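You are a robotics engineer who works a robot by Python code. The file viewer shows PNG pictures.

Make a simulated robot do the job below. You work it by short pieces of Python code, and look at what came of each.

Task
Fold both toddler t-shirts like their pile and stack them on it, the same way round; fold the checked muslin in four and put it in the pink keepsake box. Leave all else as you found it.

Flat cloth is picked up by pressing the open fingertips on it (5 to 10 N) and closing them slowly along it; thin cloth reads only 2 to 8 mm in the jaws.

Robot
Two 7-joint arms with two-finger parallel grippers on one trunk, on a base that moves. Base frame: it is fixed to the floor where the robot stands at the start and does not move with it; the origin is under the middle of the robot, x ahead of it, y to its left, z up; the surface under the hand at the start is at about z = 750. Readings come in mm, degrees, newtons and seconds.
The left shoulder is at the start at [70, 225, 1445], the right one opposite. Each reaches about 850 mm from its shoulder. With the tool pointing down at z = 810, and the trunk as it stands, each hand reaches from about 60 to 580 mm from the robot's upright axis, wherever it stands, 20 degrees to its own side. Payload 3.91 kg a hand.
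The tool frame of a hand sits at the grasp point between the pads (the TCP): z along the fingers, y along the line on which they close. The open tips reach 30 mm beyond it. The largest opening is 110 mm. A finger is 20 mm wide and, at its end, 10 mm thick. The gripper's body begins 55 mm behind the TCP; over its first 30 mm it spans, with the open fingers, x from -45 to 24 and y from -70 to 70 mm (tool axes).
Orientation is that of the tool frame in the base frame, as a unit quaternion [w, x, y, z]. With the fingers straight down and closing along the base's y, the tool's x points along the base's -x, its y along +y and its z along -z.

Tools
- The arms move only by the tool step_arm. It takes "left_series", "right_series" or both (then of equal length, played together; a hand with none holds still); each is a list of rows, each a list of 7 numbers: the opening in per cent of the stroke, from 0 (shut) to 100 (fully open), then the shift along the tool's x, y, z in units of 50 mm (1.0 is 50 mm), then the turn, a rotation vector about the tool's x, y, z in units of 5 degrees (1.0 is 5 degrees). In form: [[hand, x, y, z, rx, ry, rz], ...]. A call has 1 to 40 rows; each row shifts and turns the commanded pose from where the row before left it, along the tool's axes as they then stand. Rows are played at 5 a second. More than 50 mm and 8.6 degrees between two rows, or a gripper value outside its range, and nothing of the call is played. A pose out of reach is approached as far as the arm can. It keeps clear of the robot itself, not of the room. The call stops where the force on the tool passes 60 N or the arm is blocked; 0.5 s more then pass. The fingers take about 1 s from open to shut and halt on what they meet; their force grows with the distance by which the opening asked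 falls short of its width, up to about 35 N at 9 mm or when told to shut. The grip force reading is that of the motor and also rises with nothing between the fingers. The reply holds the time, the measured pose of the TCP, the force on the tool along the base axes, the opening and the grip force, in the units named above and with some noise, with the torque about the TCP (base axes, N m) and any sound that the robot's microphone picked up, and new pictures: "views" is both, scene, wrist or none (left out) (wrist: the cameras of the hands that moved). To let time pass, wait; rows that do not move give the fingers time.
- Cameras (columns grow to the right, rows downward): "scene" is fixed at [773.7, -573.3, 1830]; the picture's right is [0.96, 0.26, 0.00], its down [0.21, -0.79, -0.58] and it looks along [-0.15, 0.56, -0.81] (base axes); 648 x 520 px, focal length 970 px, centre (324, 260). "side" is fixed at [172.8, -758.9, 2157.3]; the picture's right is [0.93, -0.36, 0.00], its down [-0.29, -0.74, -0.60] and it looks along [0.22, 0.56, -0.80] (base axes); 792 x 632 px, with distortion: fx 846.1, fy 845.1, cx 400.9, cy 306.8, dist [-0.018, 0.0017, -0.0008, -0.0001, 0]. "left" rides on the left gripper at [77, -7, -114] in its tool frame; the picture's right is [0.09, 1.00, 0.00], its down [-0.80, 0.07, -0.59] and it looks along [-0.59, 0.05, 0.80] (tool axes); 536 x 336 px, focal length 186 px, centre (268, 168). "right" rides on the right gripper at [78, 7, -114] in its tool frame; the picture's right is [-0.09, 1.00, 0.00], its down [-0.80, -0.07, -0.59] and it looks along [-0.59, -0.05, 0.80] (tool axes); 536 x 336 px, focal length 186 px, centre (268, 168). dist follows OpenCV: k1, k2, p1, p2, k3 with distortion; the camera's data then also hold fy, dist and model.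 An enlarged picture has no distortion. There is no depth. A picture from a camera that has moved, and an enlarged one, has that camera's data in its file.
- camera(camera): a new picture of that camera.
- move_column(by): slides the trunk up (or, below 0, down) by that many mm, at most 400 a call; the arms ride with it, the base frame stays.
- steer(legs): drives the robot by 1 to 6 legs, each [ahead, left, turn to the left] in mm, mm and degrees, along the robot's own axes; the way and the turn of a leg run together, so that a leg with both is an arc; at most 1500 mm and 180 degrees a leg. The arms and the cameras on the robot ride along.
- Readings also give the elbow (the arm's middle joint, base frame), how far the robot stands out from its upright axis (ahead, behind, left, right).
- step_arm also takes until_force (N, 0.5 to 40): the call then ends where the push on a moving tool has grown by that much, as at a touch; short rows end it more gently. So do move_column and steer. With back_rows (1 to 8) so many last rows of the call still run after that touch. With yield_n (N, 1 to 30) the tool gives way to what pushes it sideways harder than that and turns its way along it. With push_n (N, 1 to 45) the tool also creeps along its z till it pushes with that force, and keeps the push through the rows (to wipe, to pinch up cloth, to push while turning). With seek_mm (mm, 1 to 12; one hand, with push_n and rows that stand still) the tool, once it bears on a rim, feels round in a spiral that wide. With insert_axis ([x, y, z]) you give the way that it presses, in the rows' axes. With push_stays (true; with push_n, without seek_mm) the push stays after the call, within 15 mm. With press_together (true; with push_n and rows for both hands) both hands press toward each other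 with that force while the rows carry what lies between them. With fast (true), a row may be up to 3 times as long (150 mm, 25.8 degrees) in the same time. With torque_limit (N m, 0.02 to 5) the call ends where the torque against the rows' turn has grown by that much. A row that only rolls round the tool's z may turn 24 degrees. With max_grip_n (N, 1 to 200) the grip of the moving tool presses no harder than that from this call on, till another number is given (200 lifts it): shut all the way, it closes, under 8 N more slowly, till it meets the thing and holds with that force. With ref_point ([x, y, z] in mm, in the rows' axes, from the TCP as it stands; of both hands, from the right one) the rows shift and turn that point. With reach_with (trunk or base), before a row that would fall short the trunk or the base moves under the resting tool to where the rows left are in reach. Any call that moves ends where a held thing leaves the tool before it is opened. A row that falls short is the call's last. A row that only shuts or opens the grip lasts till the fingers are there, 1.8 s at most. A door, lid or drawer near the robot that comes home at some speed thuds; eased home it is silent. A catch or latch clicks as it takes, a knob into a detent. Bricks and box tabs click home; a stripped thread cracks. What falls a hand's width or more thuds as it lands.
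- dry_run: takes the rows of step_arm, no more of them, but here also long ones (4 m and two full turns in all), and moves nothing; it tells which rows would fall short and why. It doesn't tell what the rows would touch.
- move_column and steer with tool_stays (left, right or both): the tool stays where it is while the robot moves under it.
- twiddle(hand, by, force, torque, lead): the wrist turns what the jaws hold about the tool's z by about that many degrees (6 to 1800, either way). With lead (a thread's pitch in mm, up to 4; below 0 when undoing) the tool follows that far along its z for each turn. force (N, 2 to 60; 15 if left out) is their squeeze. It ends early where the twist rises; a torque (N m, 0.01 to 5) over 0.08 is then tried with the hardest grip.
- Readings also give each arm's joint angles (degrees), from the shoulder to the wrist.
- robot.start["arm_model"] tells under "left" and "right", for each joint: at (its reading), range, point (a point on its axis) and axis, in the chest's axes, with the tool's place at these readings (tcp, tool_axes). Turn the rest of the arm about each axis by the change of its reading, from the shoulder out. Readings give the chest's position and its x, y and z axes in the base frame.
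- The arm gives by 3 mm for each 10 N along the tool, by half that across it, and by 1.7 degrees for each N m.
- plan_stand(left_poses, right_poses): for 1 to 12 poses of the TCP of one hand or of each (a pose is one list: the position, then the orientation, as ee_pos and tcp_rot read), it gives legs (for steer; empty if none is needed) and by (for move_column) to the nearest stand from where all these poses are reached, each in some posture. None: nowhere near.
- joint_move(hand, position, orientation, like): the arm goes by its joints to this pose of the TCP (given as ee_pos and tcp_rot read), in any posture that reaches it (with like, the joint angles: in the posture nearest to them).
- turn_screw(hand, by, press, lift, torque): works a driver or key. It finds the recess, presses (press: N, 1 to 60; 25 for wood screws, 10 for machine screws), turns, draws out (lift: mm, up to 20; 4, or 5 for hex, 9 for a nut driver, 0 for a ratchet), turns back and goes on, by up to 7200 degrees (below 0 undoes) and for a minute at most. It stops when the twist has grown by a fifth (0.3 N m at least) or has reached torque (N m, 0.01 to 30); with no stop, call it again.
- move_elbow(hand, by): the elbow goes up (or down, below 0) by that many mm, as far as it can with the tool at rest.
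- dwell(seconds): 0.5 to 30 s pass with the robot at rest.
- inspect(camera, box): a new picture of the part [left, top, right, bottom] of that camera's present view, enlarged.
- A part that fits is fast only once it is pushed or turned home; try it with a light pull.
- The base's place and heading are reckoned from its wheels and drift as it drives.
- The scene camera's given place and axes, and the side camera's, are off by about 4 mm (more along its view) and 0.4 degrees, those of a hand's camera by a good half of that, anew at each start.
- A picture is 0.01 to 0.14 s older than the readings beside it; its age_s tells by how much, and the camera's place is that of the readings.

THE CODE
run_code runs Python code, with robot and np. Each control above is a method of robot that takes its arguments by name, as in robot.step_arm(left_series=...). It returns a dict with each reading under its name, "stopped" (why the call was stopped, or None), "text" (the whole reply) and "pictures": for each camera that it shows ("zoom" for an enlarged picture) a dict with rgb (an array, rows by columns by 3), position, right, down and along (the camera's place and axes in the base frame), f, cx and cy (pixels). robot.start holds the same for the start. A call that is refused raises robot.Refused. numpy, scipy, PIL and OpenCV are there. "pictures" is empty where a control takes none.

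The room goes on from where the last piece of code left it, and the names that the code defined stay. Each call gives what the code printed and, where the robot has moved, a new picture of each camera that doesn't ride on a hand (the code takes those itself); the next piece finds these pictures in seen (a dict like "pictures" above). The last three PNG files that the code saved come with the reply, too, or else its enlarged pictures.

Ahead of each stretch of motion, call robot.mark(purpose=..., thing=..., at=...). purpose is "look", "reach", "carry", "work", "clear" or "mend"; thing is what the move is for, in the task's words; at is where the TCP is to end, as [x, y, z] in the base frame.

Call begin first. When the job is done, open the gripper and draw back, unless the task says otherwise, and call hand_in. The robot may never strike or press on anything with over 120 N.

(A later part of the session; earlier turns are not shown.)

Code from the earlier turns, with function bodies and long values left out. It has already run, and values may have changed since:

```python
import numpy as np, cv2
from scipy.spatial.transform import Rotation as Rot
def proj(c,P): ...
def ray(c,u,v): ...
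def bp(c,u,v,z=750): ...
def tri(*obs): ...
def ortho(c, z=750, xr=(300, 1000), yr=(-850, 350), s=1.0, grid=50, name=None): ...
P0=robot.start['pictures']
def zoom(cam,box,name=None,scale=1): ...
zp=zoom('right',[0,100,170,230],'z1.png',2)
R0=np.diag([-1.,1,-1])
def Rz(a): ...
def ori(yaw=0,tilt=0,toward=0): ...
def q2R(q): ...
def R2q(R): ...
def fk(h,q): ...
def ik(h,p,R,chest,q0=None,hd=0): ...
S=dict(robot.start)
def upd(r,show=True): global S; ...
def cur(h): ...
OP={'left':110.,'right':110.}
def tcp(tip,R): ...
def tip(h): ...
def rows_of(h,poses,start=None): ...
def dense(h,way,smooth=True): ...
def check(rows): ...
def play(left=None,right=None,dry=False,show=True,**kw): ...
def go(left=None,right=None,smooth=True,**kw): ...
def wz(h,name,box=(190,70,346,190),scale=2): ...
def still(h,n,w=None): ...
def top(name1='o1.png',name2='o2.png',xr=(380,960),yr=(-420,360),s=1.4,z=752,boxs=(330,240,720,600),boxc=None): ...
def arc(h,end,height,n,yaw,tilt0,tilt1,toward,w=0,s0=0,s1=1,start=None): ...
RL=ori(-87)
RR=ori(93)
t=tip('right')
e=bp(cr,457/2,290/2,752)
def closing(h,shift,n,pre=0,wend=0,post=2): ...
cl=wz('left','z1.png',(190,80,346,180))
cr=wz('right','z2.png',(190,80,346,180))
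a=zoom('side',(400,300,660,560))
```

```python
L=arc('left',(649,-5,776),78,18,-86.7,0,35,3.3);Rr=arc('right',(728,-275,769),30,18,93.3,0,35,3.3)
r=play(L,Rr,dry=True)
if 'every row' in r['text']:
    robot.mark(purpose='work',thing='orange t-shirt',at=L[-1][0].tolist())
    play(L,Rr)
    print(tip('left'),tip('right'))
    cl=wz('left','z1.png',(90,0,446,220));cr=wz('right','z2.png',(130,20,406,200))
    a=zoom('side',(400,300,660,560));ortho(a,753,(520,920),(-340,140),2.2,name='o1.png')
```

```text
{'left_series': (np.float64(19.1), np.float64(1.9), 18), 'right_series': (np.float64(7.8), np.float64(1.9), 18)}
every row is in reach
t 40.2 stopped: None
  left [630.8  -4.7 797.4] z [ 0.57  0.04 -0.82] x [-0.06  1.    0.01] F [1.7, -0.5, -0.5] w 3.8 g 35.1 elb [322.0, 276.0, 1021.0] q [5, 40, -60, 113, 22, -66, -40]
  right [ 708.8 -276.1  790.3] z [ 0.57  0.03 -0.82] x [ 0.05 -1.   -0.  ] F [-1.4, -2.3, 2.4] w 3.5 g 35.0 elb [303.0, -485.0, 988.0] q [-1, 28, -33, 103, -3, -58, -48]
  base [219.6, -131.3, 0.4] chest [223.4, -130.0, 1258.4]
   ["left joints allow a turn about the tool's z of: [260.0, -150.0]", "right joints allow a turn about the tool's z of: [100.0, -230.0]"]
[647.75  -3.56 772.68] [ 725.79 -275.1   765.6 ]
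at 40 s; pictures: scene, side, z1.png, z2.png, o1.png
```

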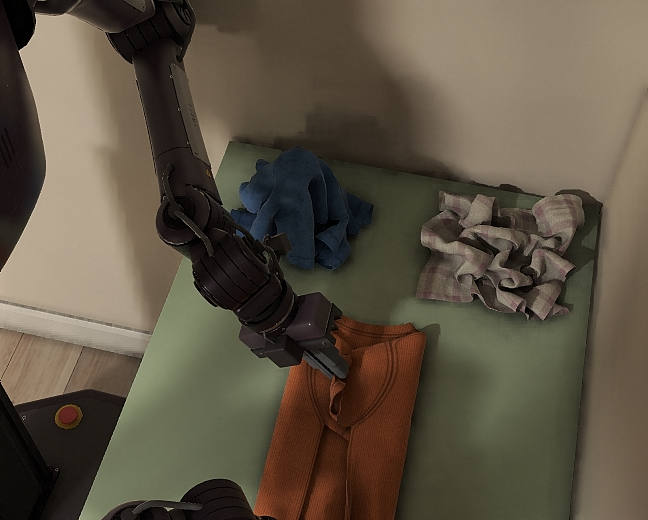

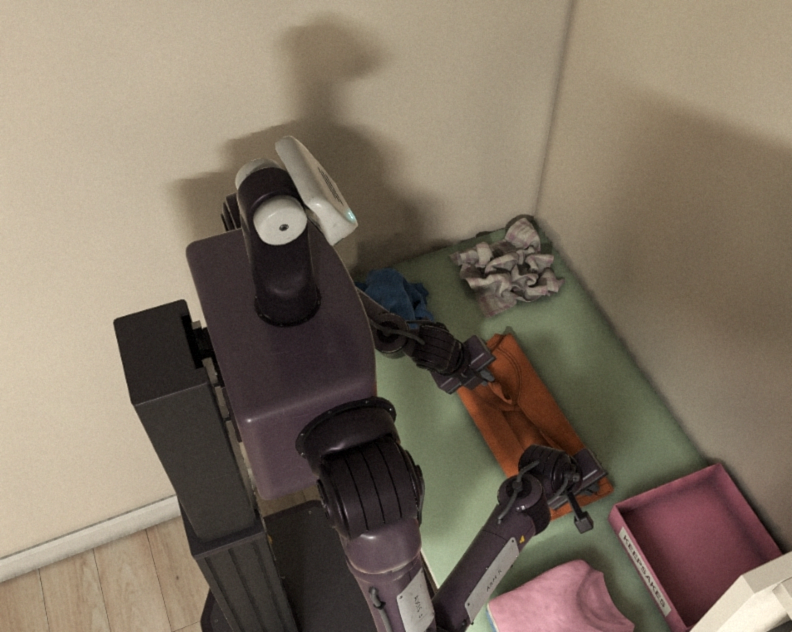

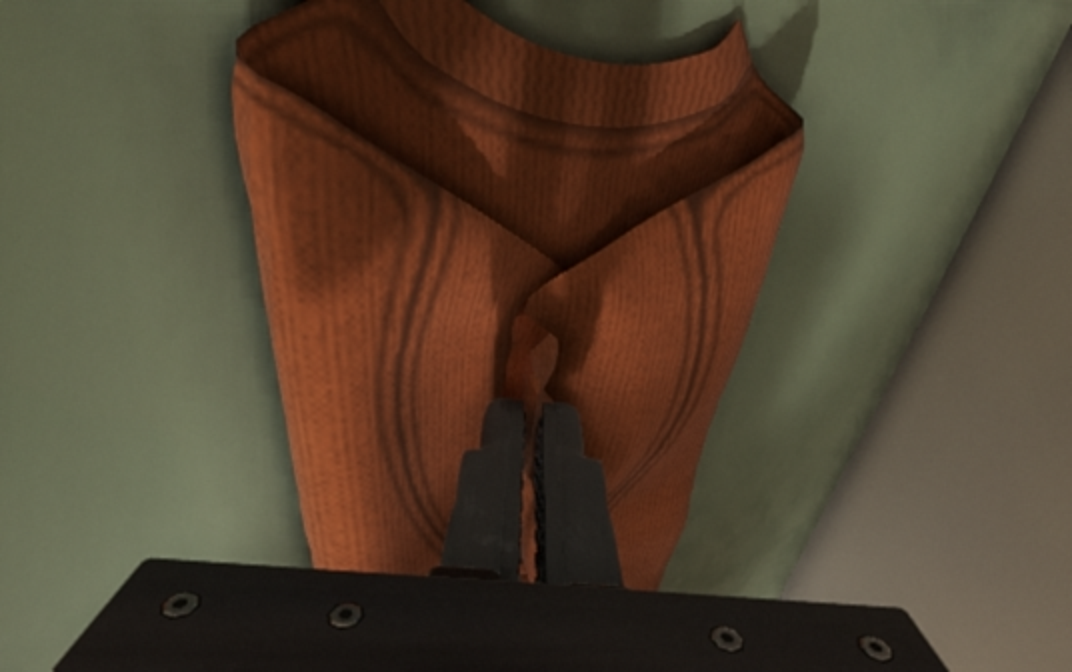

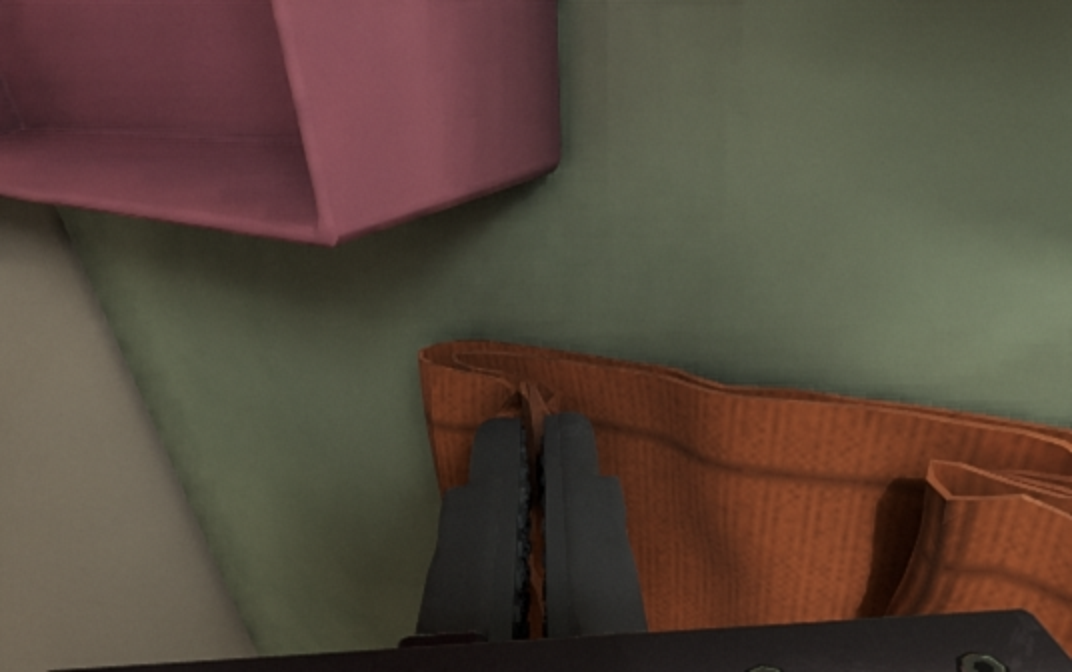

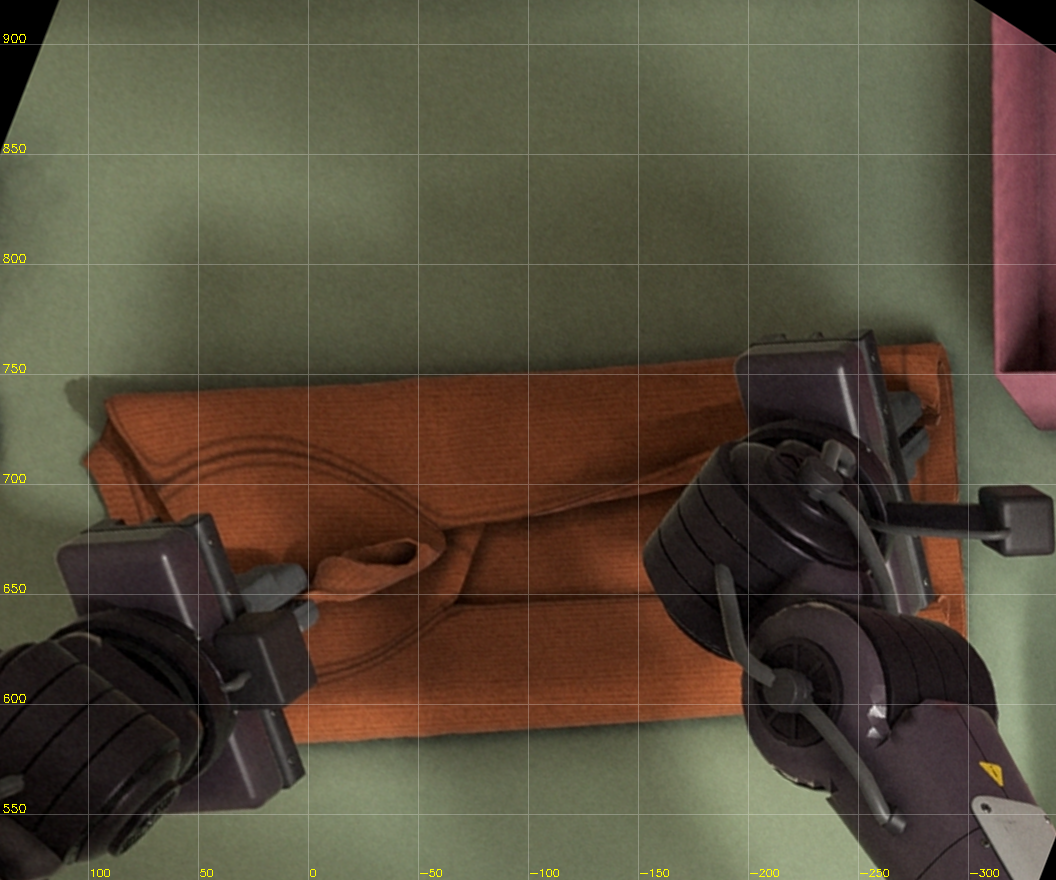

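```python
robot.mark(purpose='clear',thing='orange t-shirt',at=[570,-10,860])
tl,tr=tip('left'),tip('right')
L=[(tl+[0,0,5],None,22,2),(tl+[-2,0,8],None,22,2),(tl+[-40,-2,9],None,22,4),(tl+[-60,-30,60],None,30,4)]
Rr=[(tr+[0,0,4],None,18,2),(tr+[-2,0,6],None,18,2),(tr+[-32,-2,7],None,18,4),(tr+[-45,-5,60],None,30,4)]
go(L,Rr)
cl=wz('left','z1.png',(90,0,446,220));cr=wz('right','z2.png',(90,0,446,220))
a=zoom('side',(400,300,660,560));ortho(a,753,(520,920),(-340,140),2.2,name='o1.png')
```

```text
t 43.4 stopped: stopped in row 10 (left hand): the arm was blocked (forearm on something outside); the commanded pose is now the measured one
  left [591.8 -21.7 809.2] z [ 0.57  0.04 -0.82] x [-0.05  1.    0.01] F [2.5, 0.1, 0.7] w 25.8 g 0.0 elb [352.0, 285.0, 1033.0] q [14, 43, -79, 118, 41, -70, -45]
  right [ 679.2 -277.8  800.2] z [ 0.57  0.03 -0.82] x [ 0.05 -1.   -0.  ] F [-1.6, -0.5, 1.2] w 24.4 g 0.0 elb [286.0, -504.0, 998.0] q [-5, 32, -34, 110, 0, -59, -47]
  base [221.1, -131.8, -0.1] chest [224.1, -128.6, 1258.3]
   ["left joints allow a turn about the tool's z of: [280.0, -190.0]", "right joints allow a turn about the tool's z of: [100.0, -230.0]", 'the left forearm leant on something, up to 45 N', 'hardest press of base, trunk or arm so far: 38 N', 'stops so far: 1', 'stopped in row 10 (left hand): the arm was blocked (forearm on something outside); the commanded pose is now the measured one']
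at 43 s; hardest press of base, trunk or arm so far: 38 N; pictures: scene, side, z1.png, z2.png, o1.png
```

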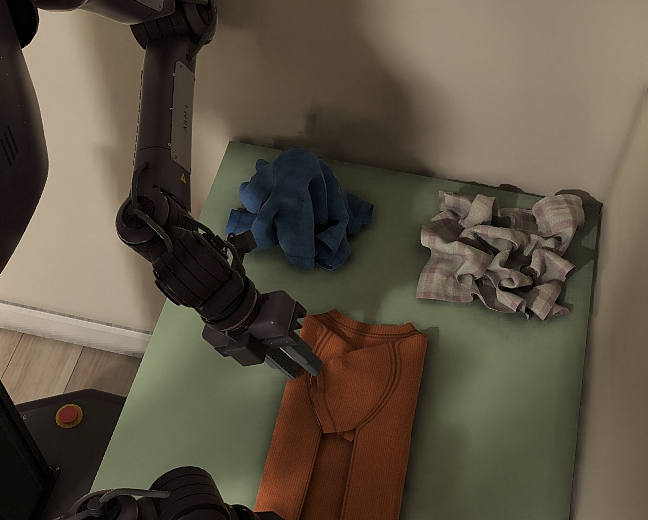

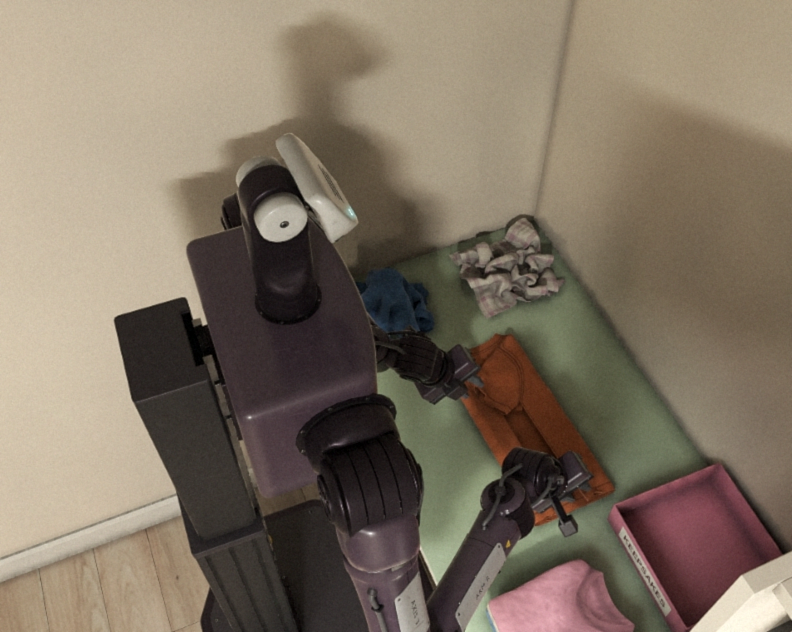

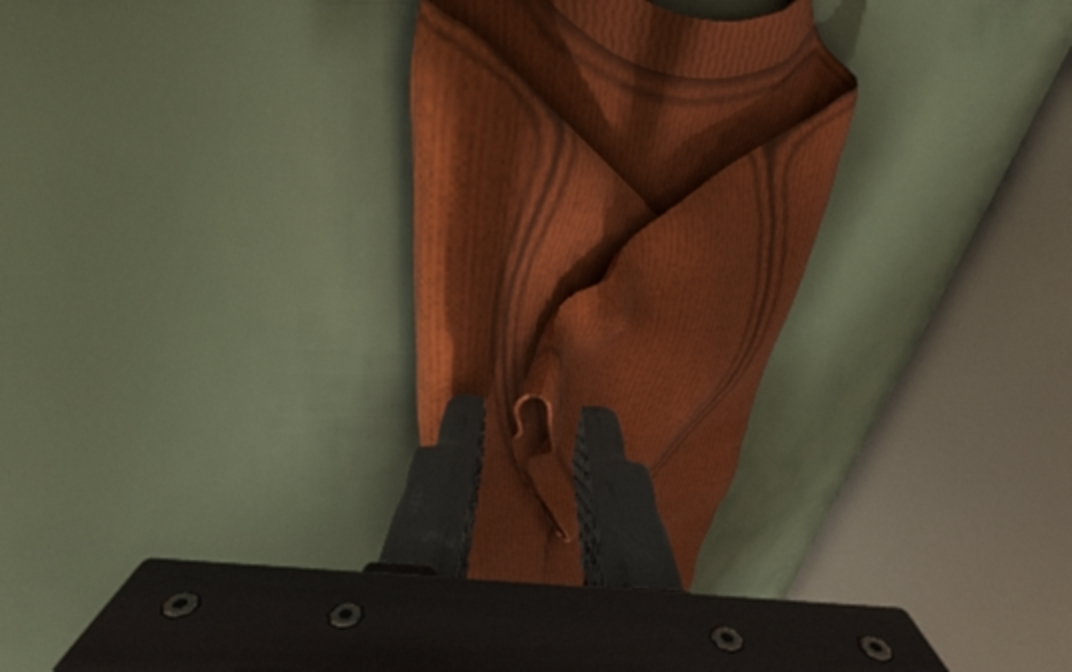

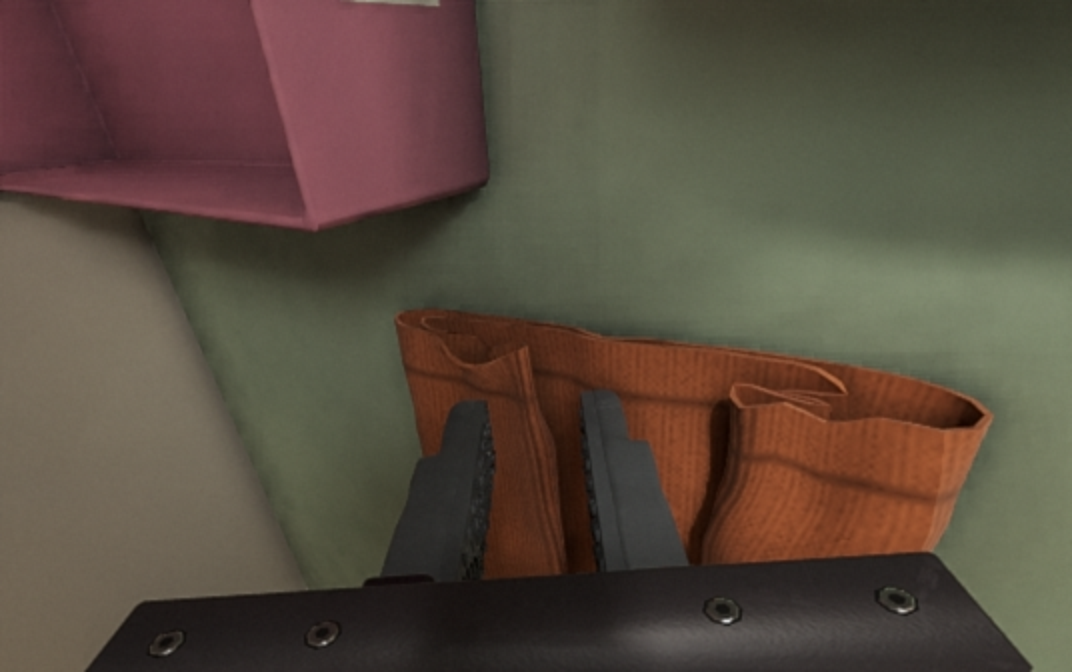

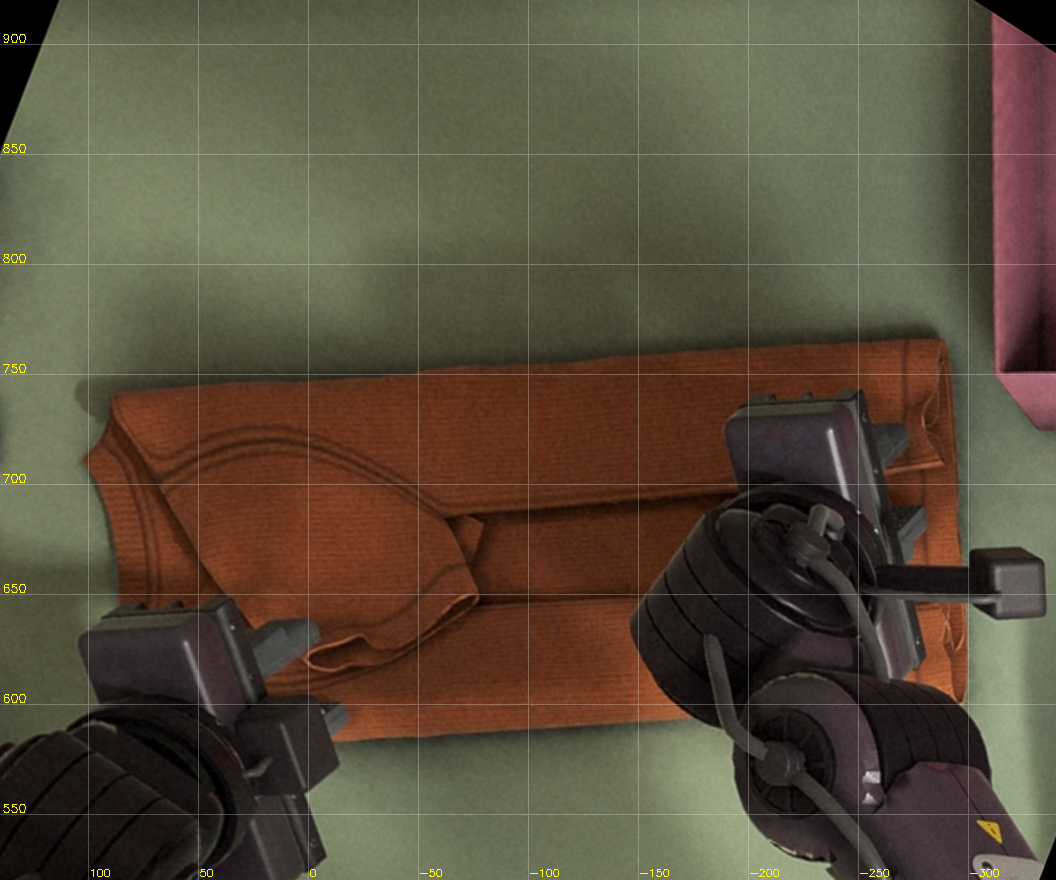

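```python
RLf=ori(-176.7,10,3.3);RRn=ori(3.3,28,3.3)
L=[((660,-60,830),ori(-110,22,3.3),34,5),((740,-230,830),RLf,34,9),((746,-277,785),RLf,34,4)]
Rr=[((660,-280,815),ori(65,32,3.3),34,5),((624,-284,815),RRn,34,9),((624,-284,785),RRn,34,4)]
r=go(L,Rr,dry=True);print({k:v for k,v in r.items() if k!='text'})
c=P0['right']
# bin and wardrobe
zz=P0['left']
print('bin rim',tri((P0['right'],277/2,127/2),(P0['left'],135/2,117/2)))
for z in (250,300,350): print(z,[bp(P0['right'],u/2,v/2,z).round() for u,v in [(168,20),(277,127),(320,65)]],[bp(P0['left'],u/2,v/2,z).round() for u,v in [(166,75),(135,117),(5,10)]])
print('bin foot',bp(P0['right'],365/2,60/2,0),bp(P0['left'],245/2,60/2,0))
print('wardrobe foot',bp(P0['right'],323/2,132/2,0),bp(P0['left'],200/2,122/2,0))
print('wardrobe side at table',[bp(zp,u/2,v/2,750) for u,v in [(2,195),(70,255),(440,600),(520,665)]])
print('left wall at table',bp(P0['scene'],236,139,750),bp(P0['scene'],603,203,750))
```

```text
{'left_series': (np.float64(21.4), np.float64(7.5), 18), 'right_series': (np.float64(10.7), np.float64(6.9), 18)}
left hand would fall short: row 12, 13, 14, 15, 16, 17, 18 (row 12: the arm would meet the robot's body; short by 4.0 mm and 1.0 degrees; the last pose is in reach with the trunk moved by -150.0 mm; with reach_with the robot looks for a place from which the rows are in reach)
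{'stopped': None, 'left hand would fall short': "row 12, 13, 14, 15, 16, 17, 18 (row 12: the arm would meet the robot's body; short by 4.0 mm and 1.0 degrees; the last pose is in reach with the trunk moved by -150.0 mm; with reach_with the robot looks for a place from which the rows are in reach)", 'pictures': {}}
bin rim (array([ 412.32, -660.2 ,  181.6 ]), [array([-0.1, -0.1]), array([0.1, 0. ])])
250 [array([ 238., -723.,  250.]), array([ 408., -618.,  250.]), array([ 320., -492.,  250.])] [array([ 323., -502.,  250.]), array([ 400., -597.,  250.]), array([ 250., -732.,  250.])]
300 [array([ 245., -686.,  300.]), array([ 404., -587.,  300.]), array([ 322., -468.,  300.])] [array([ 318., -461.,  300.]), array([ 390., -551.,  300.]), array([ 250., -678.,  300.])]
350 [array([ 252., -648.,  350.]), array([ 401., -556.,  350.]), array([ 324., -445.,  350.])] [array([ 314., -421.,  350.]), array([ 381., -505.,  350.]), array([ 249., -625.,  350.])]
bin foot [ 310.96 -499.94    0.  ] [ 299.54 -501.81    0.  ]
wardrobe foot [ 446.07 -660.44    0.  ] [ 442.77 -666.37    0.  ]
wardrobe side at table [array([ 473.12, -641.81,  750.  ]), array([ 499.74, -639.64,  750.  ]), array([ 710.44, -633.35,  750.  ]), array([ 767.04, -625.95,  750.  ])]
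left wall at table [384.54 349.2  750.  ] [928.21 370.39 750.  ]
at 43 s; hardest press of base, trunk or arm so far: 38 N; pictures: scene, side
```

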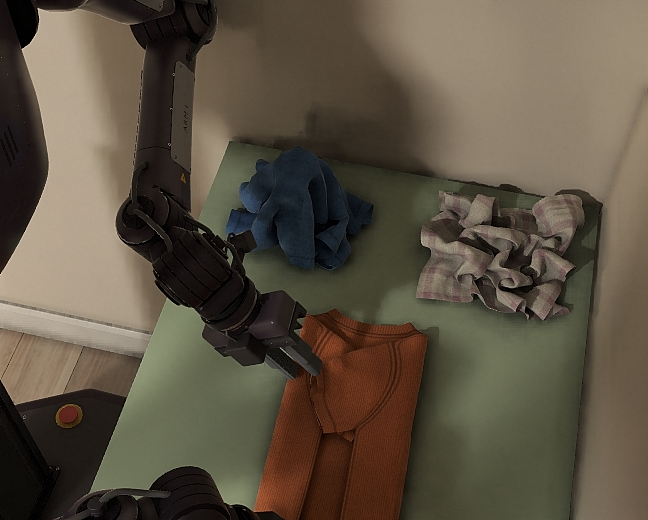

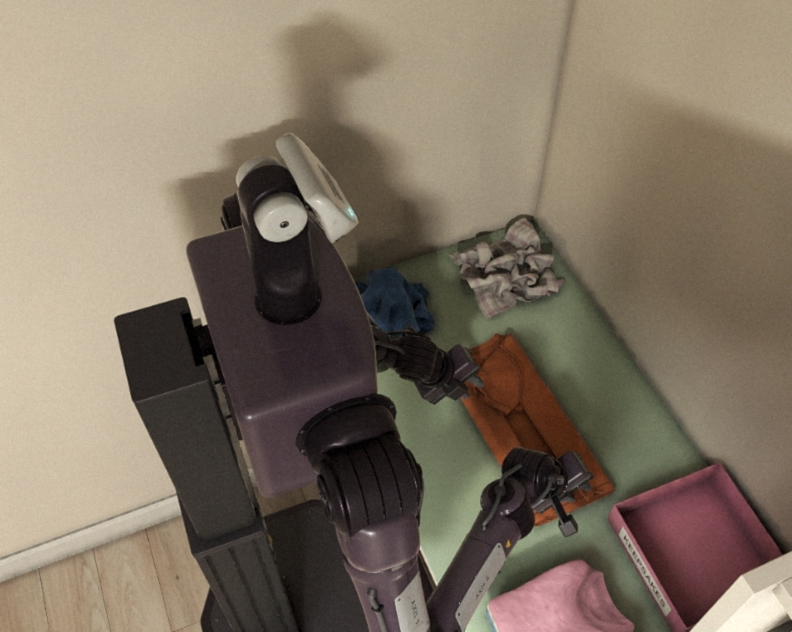

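```python
def dry(L,Rr,label=''):
    a={}
    if L is not None: a['left_series']=rows_of('left',dense('left',L,False))
    if Rr is not None: a['right_series']=rows_of('right',dense('right',Rr,False))
    r=robot.dry_run(**a);print(label,'->',r['text'][:420]);return r
away=[((650,-480,900),ori(45,10,0),34,9),((650,-480,900),None,34,9)]
dry(L,away,'left alone yaw180')
for yaw,tl in [(3,10),(3,20),(-45,10)]:
    dry([((660,-60,830),ori(-60,22,3.3),34,5),((740,-230,830),ori(yaw,tl,3.3),34,9),((746,-277,752),None,34,4)],away,f'left far {yaw},{tl}')
for yaw,tl in [(3,10),(3,25)]:
    dry([((620,-60,830),ori(-60,22,3.3),34,5),((624,-230,830),ori(yaw,tl,3.3),34,9),((624,-284,752),None,34,4)],away,f'left near {yaw},{tl}')
```

```text
left alone yaw180 -> left hand would fall short: row 12, 13, 14, 15, 16, 17, 18 (row 12: the arm would meet the robot's body; short by 4.0 mm and 1.0 degrees; the last pose is in reach with the trunk moved by -150.0 mm; with reach_with the robot looks for a place from which the rows are in reach)
left far 3,10 -> left hand would fall short: row 12, 13, 14 (row 12: the arm would meet the robot's body; short by 7.0 mm and 2.0 degrees; the last pose is in reach with the trunk moved by -150.0 mm; with reach_with the robot looks for a place from which the rows are in reach)
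left far 3,20 -> left hand would fall short: row 18 (row 18: the arm would meet the robot's body; short by 11.0 mm and 0.0 degrees; the last pose is in reach with the trunk moved by -250.0 mm; with reach_with the robot looks for a place from which the rows are in reach)
left far -45,10 -> left hand would fall short: row 12, 13, 14, 18 (row 12: the arm would meet the robot's body; short by 4.0 mm and 0.0 degrees; the last pose is in reach with the trunk moved by -150.0 mm; with reach_with the robot looks for a place from which the rows are in reach)
left near 3,10 -> left hand would fall short: row 16, 17, 18 (row 16: the arm would meet the robot's body; short by 24.0 mm and 0.0 degrees; no clear posture reaches the last pose from here; it does with the base -71.0 mm ahead and -71.0 to the left; with reach_with the robot looks for a place from which the rows are in reach)
left near 3,25 -> every row is in reach
at 43 s; hardest press of base, trunk or arm so far: 38 N; pictures: scene, side
```

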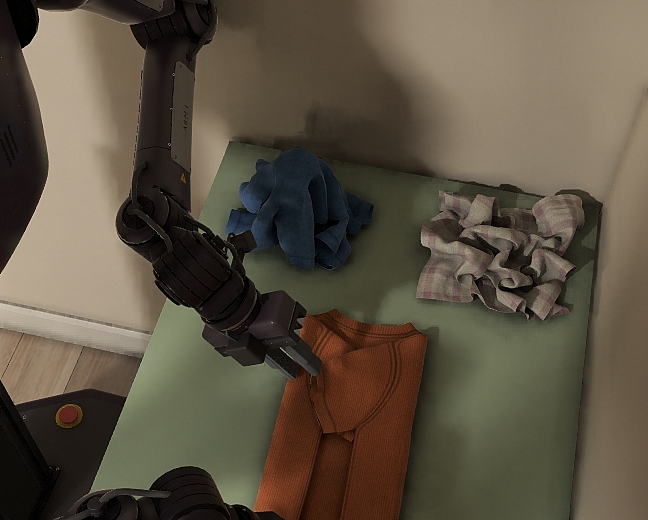

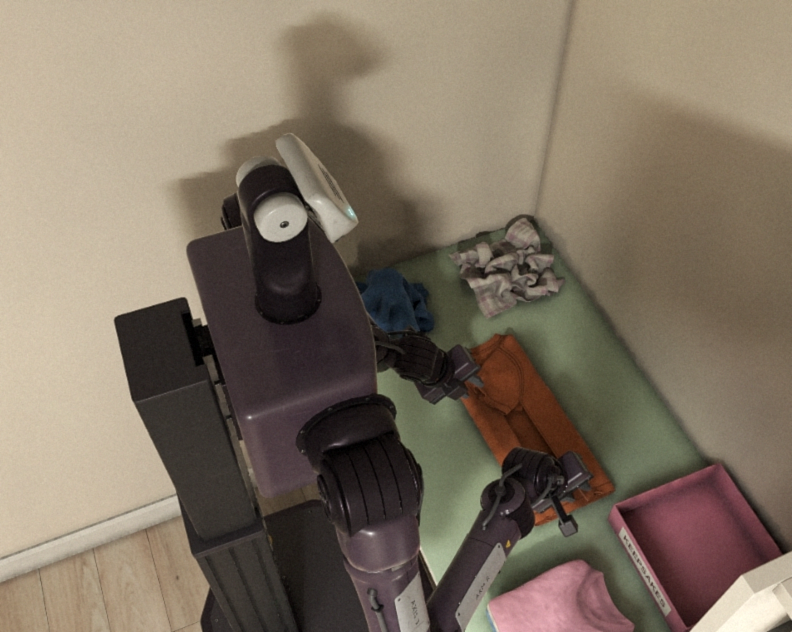

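```python
def tilt2(yaw,tx,ty):
    # tx: fingers lean toward +u (about x), ty: fingers lean toward -v(-y); frame turned by 3.3 deg
    return Rz(3.3)@Rot.from_euler('x',-ty,degrees=True).as_matrix()@Rot.from_euler('y',-tx,degrees=True).as_matrix()@Rz(yaw)@R0
print(tilt2(0,20,0)[:,2],tilt2(0,0,20)[:,2])
o=np.array([0,60,0])
for yl,tl,tr in [(-180,10,28),(-180,15,32),(0,10,30),(-180,5,25)]:
    L=[((690,-60,830),tilt2(-120 if yl<-90 else -60,22,0),34,3),(np.array((746,-277,830))+o,tilt2(yl,tl,0),34,5),(np.array((746,-277,752))+o,None,34,3),(np.array((744,-240,930))+o,None,0,4),(np.array((738,-150,900))+o,tilt2(yl,tl,10),0,4),(np.array((734,-80,775))+o,tilt2(yl,tl,18),0,4)]
    Rr=[((650,-260,830),tilt2(60,32,0),34,3),(np.array((624,-284,830))+o,tilt2(0,tr,0),34,5),(np.array((624,-284,752))+o,None,34,3),(np.array((622,-247,930))+o,None,0,4),(np.array((616,-157,900))+o,tilt2(0,tr,10),0,4),(np.array((612,-87,775))+o,tilt2(0,tr,18),0,4)]
    dry(L,Rr,f'A {yl},{tl},{tr}')
```

```text
[ 0.34  0.02 -0.94] [ 0.02 -0.34 -0.94]
A -180,10,28 -> every row is in reach
A -180,15,32 -> right hand would fall short: row 18, 19, 20, 21 (row 18: the arm would meet the other arm; short by 20.0 mm and 2.0 degrees; no clear posture reaches the last pose from here; it does with the base 0.0 mm ahead and 100.0 to the left and the trunk moved by -150.0; with reach_with the robot looks for a place from which the rows are in reach)
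A 0,10,30 -> left hand would fall short: row 8, 9, 10, 11, 12, 13, 14, 19 (row 8: the arm would meet the robot's body; short by 33.0 mm and 12.0 degrees; another posture of the arm reaches the last pose; with reach_with the robot looks for a place from which the rows are in reach)
right hand would fall short: row 14, 15, 16, 17, 18, 19, 20 (row 14: the arm would meet the other arm; short by 21.0 mm and 0.0 degrees; no clear postu
A -180,5,25 -> every row is in reach
at 43 s; hardest press of base, trunk or arm so far: 38 N; pictures: scene, side
```

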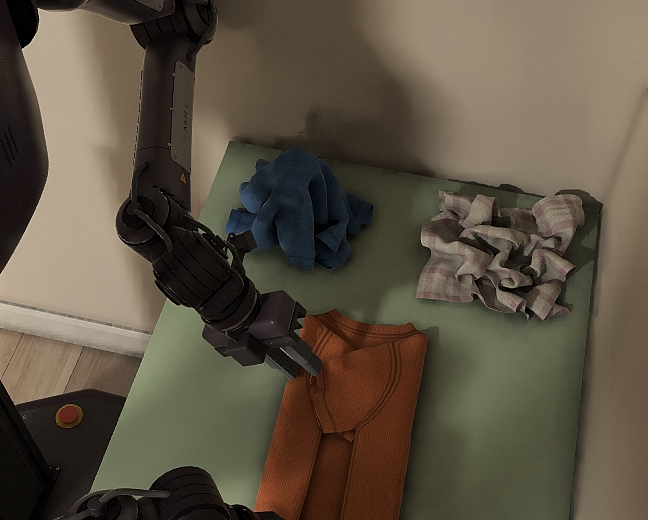

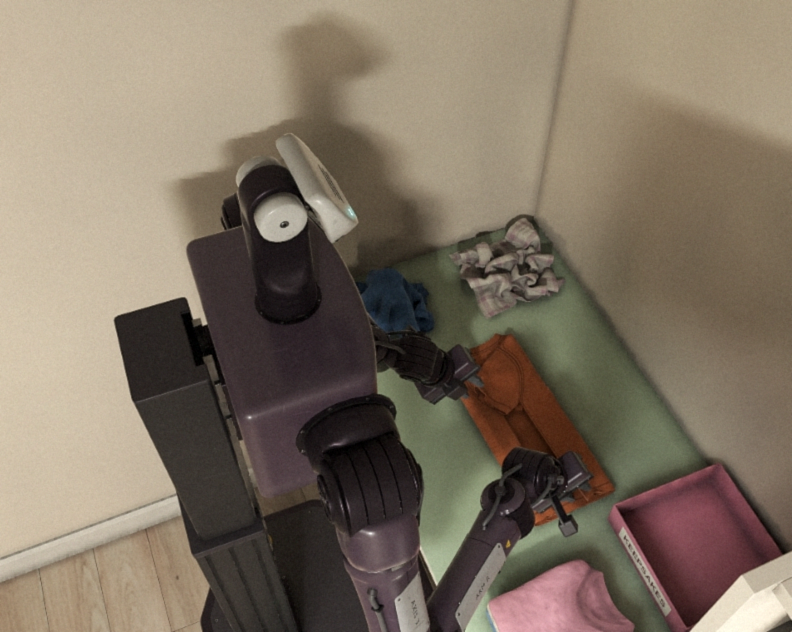

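```python
robot.mark(purpose='reach',thing='orange t-shirt',at=[746,-277,815])
upd(robot.steer(legs=[[0,-60,0]],tool_stays='right'))
RLf=tilt2(-180,5,0);RRn=tilt2(0,25,0)
L=[((700,-120,835),tilt2(-122,20,0),34,6),((746,-240,825),RLf,34,8),((746,-277,782),RLf,34,4)]
Rr=[((650,-284,815),tilt2(55,30,0),34,6),((624,-284,815),RRn,34,8),((624,-284,782),RRn,34,4)]
r=go(L,Rr,dry=True)
if 'every row' in r['text']:
    go(L,Rr)
    cl=wz('left','z1.png',(130,20,406,200));cr=wz('right','z2.png',(130,20,406,200))
```

```text
t 45.1 stopped: None
  left [591.1 -81.6 809.5] z [ 0.57  0.04 -0.82] x [-0.05  1.    0.01] F [2.3, 1.0, -0.2] w 25.8 g 0.0 elb [352.0, 226.0, 1033.0] q [14, 43, -79, 118, 41, -70, -45]
  right [ 678.9 -277.8  800.3] z [ 0.57  0.03 -0.82] x [ 0.05 -1.   -0.  ] F [-1.7, -3.7, 2.1] w 24.4 g 0.1 elb [324.0, -544.0, 990.0] q [4, 29, -49, 106, 13, -64, -49]
  base [219.3, -190.1, -0.3] chest [223.5, -189.5, 1258.4]
{'left_series': (np.float64(19.9), np.float64(7.5), 18), 'right_series': (np.float64(10.0), np.float64(6.9), 18)}
left hand would fall short: row 12, 13, 14, 15, 16, 17, 18 (row 12: the arm would meet the robot's body; short by 8.0 mm and 4.0 degrees; another posture of the arm reaches the last pose; with reach_with the robot looks for a place from which the rows are in reach)
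at 45 s; hardest press of base, trunk or arm so far: 38 N; pictures: scene, side
```

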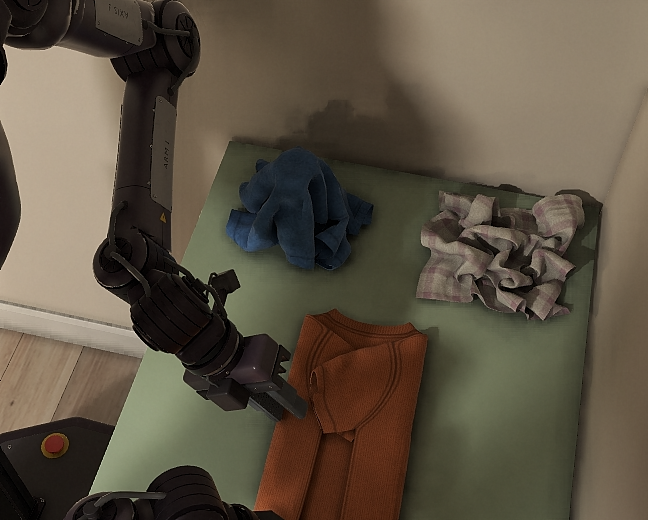

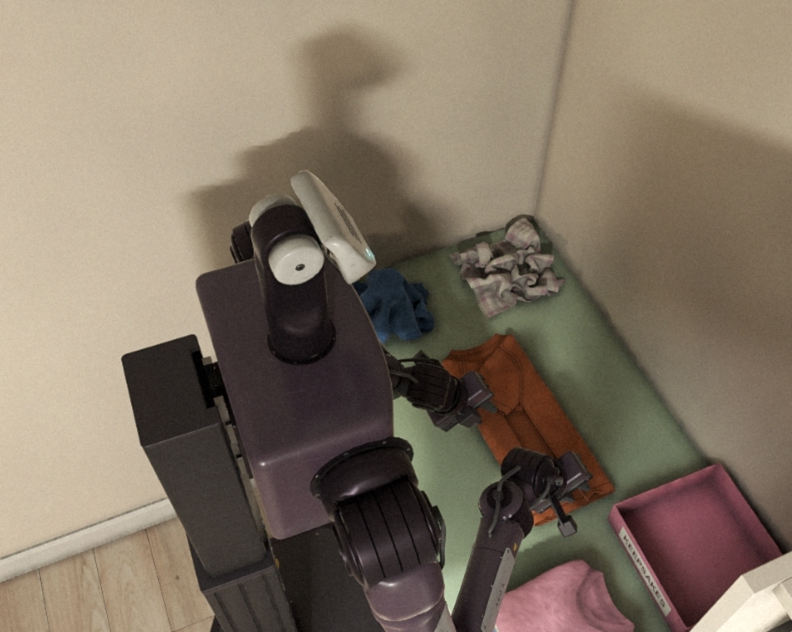

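```python
def seqA(yl,tl,tr,ymid=-120,n=(6,8,4)):
    L=[((700,ymid,835),tilt2(-120 if yl<-90 else -60,22,0),34,n[0]),((746,-277,830),tilt2(yl,tl,0),34,n[1]),((746,-277,752),None,34,n[2]),((744,-240,930),None,0,6),((738,-150,900),tilt2(yl,tl,10),0,5),((734,-80,775),tilt2(yl,tl,18),0,5)]
    Rr=[((650,-284,820),tilt2(55,30,0),34,n[0]),((624,-284,820),tilt2(0,tr,0),34,n[1]),((624,-284,752),None,34,n[2]),((622,-247,930),None,0,6),((616,-157,900),tilt2(0,tr,10),0,5),((612,-87,775),tilt2(0,tr,18),0,5)]
    return L,Rr
for yl,tl,tr in [(-180,5,25),(-180,10,28),(-180,12,28),(-180,10,32),(-165,10,28),(0,5,30)]:
    dry(*seqA(yl,tl,tr),f'A {yl},{tl},{tr}')
print(ik('left',tcp((746,-277,752),tilt2(-180,10,0)),tilt2(-180,10,0),np.array(S['chest position']),S['left_joint angles']))
```

```text
A -180,5,25 -> left hand would fall short: row 12, 13, 14 (row 12: the arm would meet the robot's body; short by 18.0 mm and 7.0 degrees; another posture of the arm reaches the last pose; with reach_with the robot looks for a place from which the rows are in reach)
right hand would fall short: row 31, 34 (row 31: the arm would meet the other arm; short by 23.0 mm and 1.0 degrees; no clear posture reaches the last pose from here; it
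A -180,10,28 -> every row is in reach
A -180,12,28 -> every row is in reach
A -180,10,32 -> every row is in reach
A -165,10,28 -> every row is in reach
A 0,5,30 -> left hand would fall short: row 12, 13, 14, 23, 24, 25, 26 (row 12: the arm would meet the robot's body; short by 6.0 mm and 2.0 degrees; another posture of the arm reaches the last pose; with reach_with the robot looks for a place from which the rows are in reach)
right hand would fall short: row 26, 27, 29, 33, 34 (row 26: the arm would meet the other arm; short by 5.0 mm and 0.0 degrees; no clear posture reaches t
(array([  30.,  -11.,  -40.,   56.,  -22.,  -78., -113.]), 0.0, array([ 451.,  -37., 1015.]))
at 45 s; hardest press of base, trunk or arm so far: 38 N; pictures: scene, side
```

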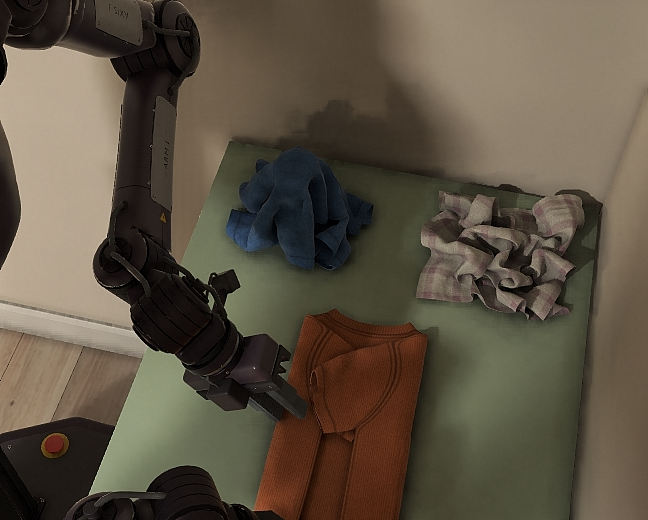

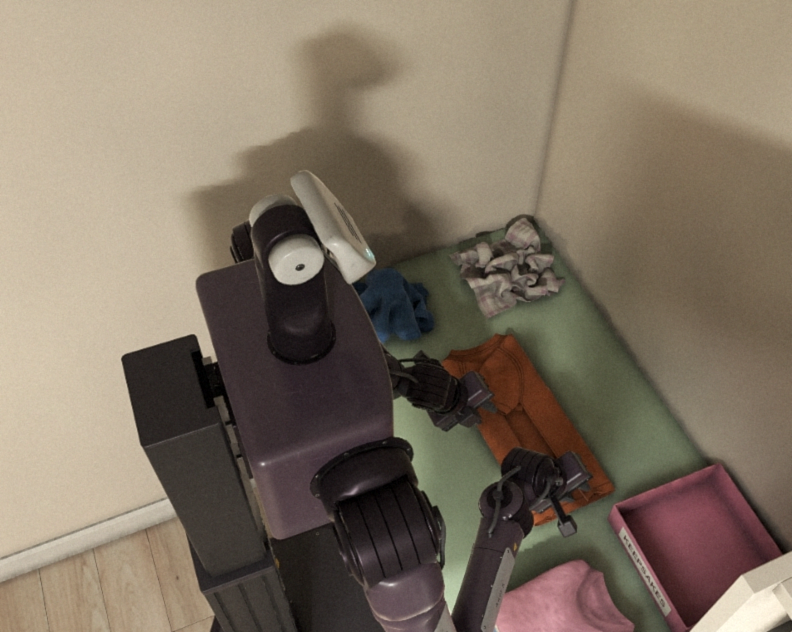

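```python
RLf=tilt2(-180,11,0);RRn=tilt2(0,28,0)
L=[((700,-120,835),tilt2(-122,22,0),34,6),((746,-272,815),RLf,34,8),((746,-277,782),RLf,34,3)]
Rr=[((650,-284,820),tilt2(55,30,0),34,6),((624,-284,810),RRn,34,8),((624,-284,782),RRn,34,3)]
r=go(L,Rr,dry=True)
if 'every row' in r['text']:
    go(L,Rr)
    cl=wz('left','z1.png',(130,20,406,200));cr=wz('right','z2.png',(130,20,406,200))
```

```text
{'left_series': (np.float64(20.4), np.float64(7.4), 17), 'right_series': (np.float64(10.6), np.float64(6.9), 17)}
every row is in reach
t 50.0 stopped: None
  left [ 740.2 -276.8  811.3] z [ 0.19  0.01 -0.98] x [0.98 0.06 0.19] F [1.7, 1.6, 0.5] w 34.8 g 0.0 elb [469.0, -28.0, 1026.0] q [34, -10, -40, 58, -45, -80, -92]
  right [ 609.6 -284.2  808.7] z [ 0.47  0.03 -0.88] x [-0.88 -0.06 -0.47] F [-1.4, -1.6, 2.3] w 34.5 g 0.1 elb [224.0, -466.0, 971.0] q [-16, 13, -38, 115, 43, -65, -8]
  base [219.4, -189.6, -0.3] chest [224.0, -188.7, 1258.9]
   ["left joints allow a turn about the tool's z of: [170.0, -20.0]", "right joints allow a turn about the tool's z of: [50.0, -350.0]", 'hardest press of base, trunk or arm so far: 38 N', 'stops so far: 1']
at 50 s; hardest press of base, trunk or arm so far: 38 N; pictures: scene, side, z1.png, z2.png
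```

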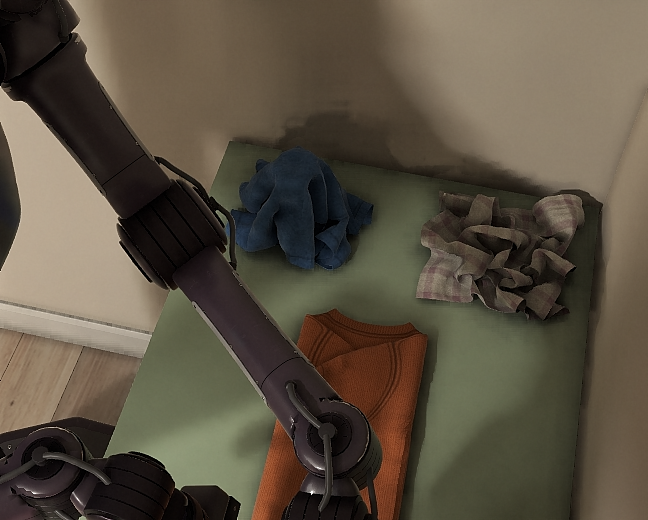

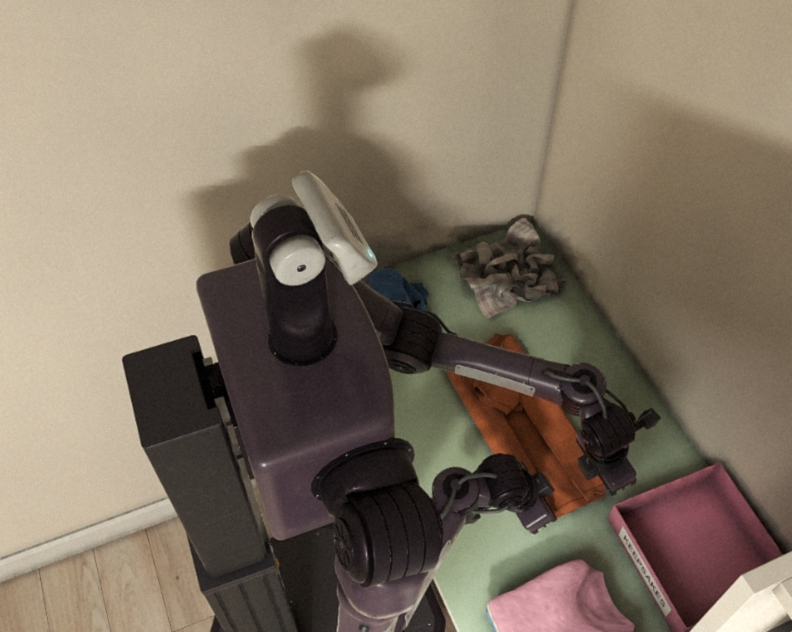

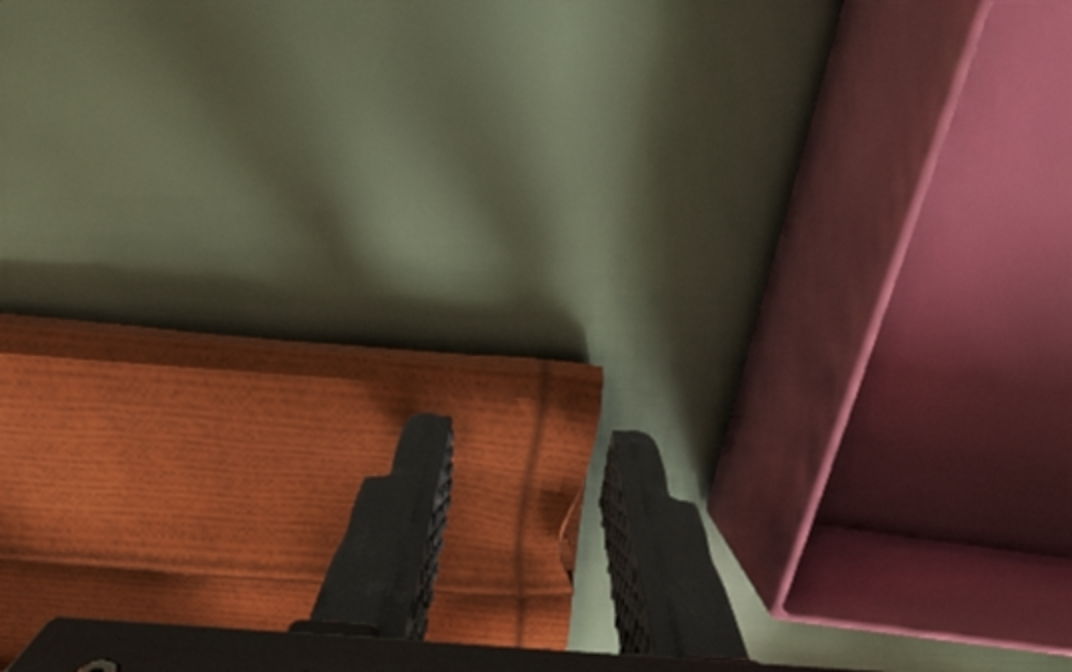

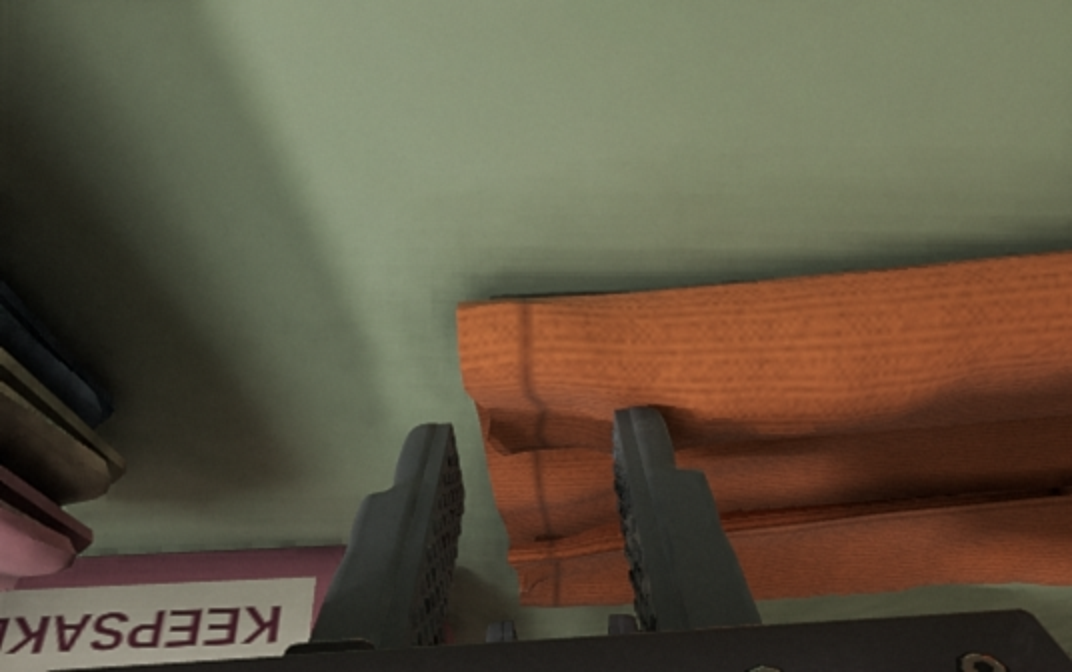

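```python
print([bp(cl,u/2,v/2,755) for u,v in [(602,368),(590,470),(570,640)]],[bp(cr,u/2,v/2,755) for u,v in [(457,305),(470,395),(510,560)]])
RLf=tilt2(-180,11,-5);RRn=tilt2(0,28,-5)
L=[((744,-277,759),RLf,34,4)];Rr=[((624,-284,760),RRn,34,4)]
r=go(L,Rr,dry=True)
if 'every row' in r['text']:
    go(L,Rr,show=False)
    play(closing('left',(-1,15,0),8,pre=5),closing('right',(-1,15,0),8,pre=5),push_n=7)
    print(tip('left'),tip('right'))
    cl=wz('left','z1.png',(170,60,366,190));cr=wz('right','z2.png',(170,60,366,190))
```

```text
[array([ 761.99, -291.54,  755.  ]), array([ 734.18, -293.38,  755.  ]), array([ 678.55, -297.08,  755.  ])] [array([ 602.71, -300.05,  755.  ]), array([ 634.28, -300.35,  755.  ]), array([ 737.7, -294.9,  755. ])]
{'left_series': (np.float64(5.8), np.float64(1.2), 4), 'right_series': (np.float64(5.6), np.float64(1.3), 4)}
every row is in reach
t 55.0 stopped: None
  left [ 739.5 -265.4  784.1] z [ 0.19  0.09 -0.98] x [0.98 0.04 0.19] F [1.2, -1.0, 5.8] w 8.4 g 11.7 elb [477.0, -27.0, 1032.0] q [37, -10, -46, 52, -42, -78, -92]
  right [ 613.3 -271.6  782.6] z [ 0.47  0.11 -0.88] x [-0.88 -0.   -0.47] F [-0.7, -4.8, 7.3] w 6.4 g 8.7 elb [193.0, -421.0, 975.0] q [-22, 3, -27, 111, 25, -58, -2]
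  base [219.4, -189.7, -0.3] chest [222.5, -188.9, 1258.9]
   ["left joints allow a turn about the tool's z of: [160.0, -40.0]", "right joints allow a turn about the tool's z of: [20.0, -340.0]", 'hardest press of base, trunk or arm so far: 38 N', 'stops so far: 1']
[ 745.22 -262.7   754.78] [ 627.44 -268.43  756.33]
at 55 s; hardest press of base, trunk or arm so far: 38 N; pictures: scene, side, z1.png, z2.png
```

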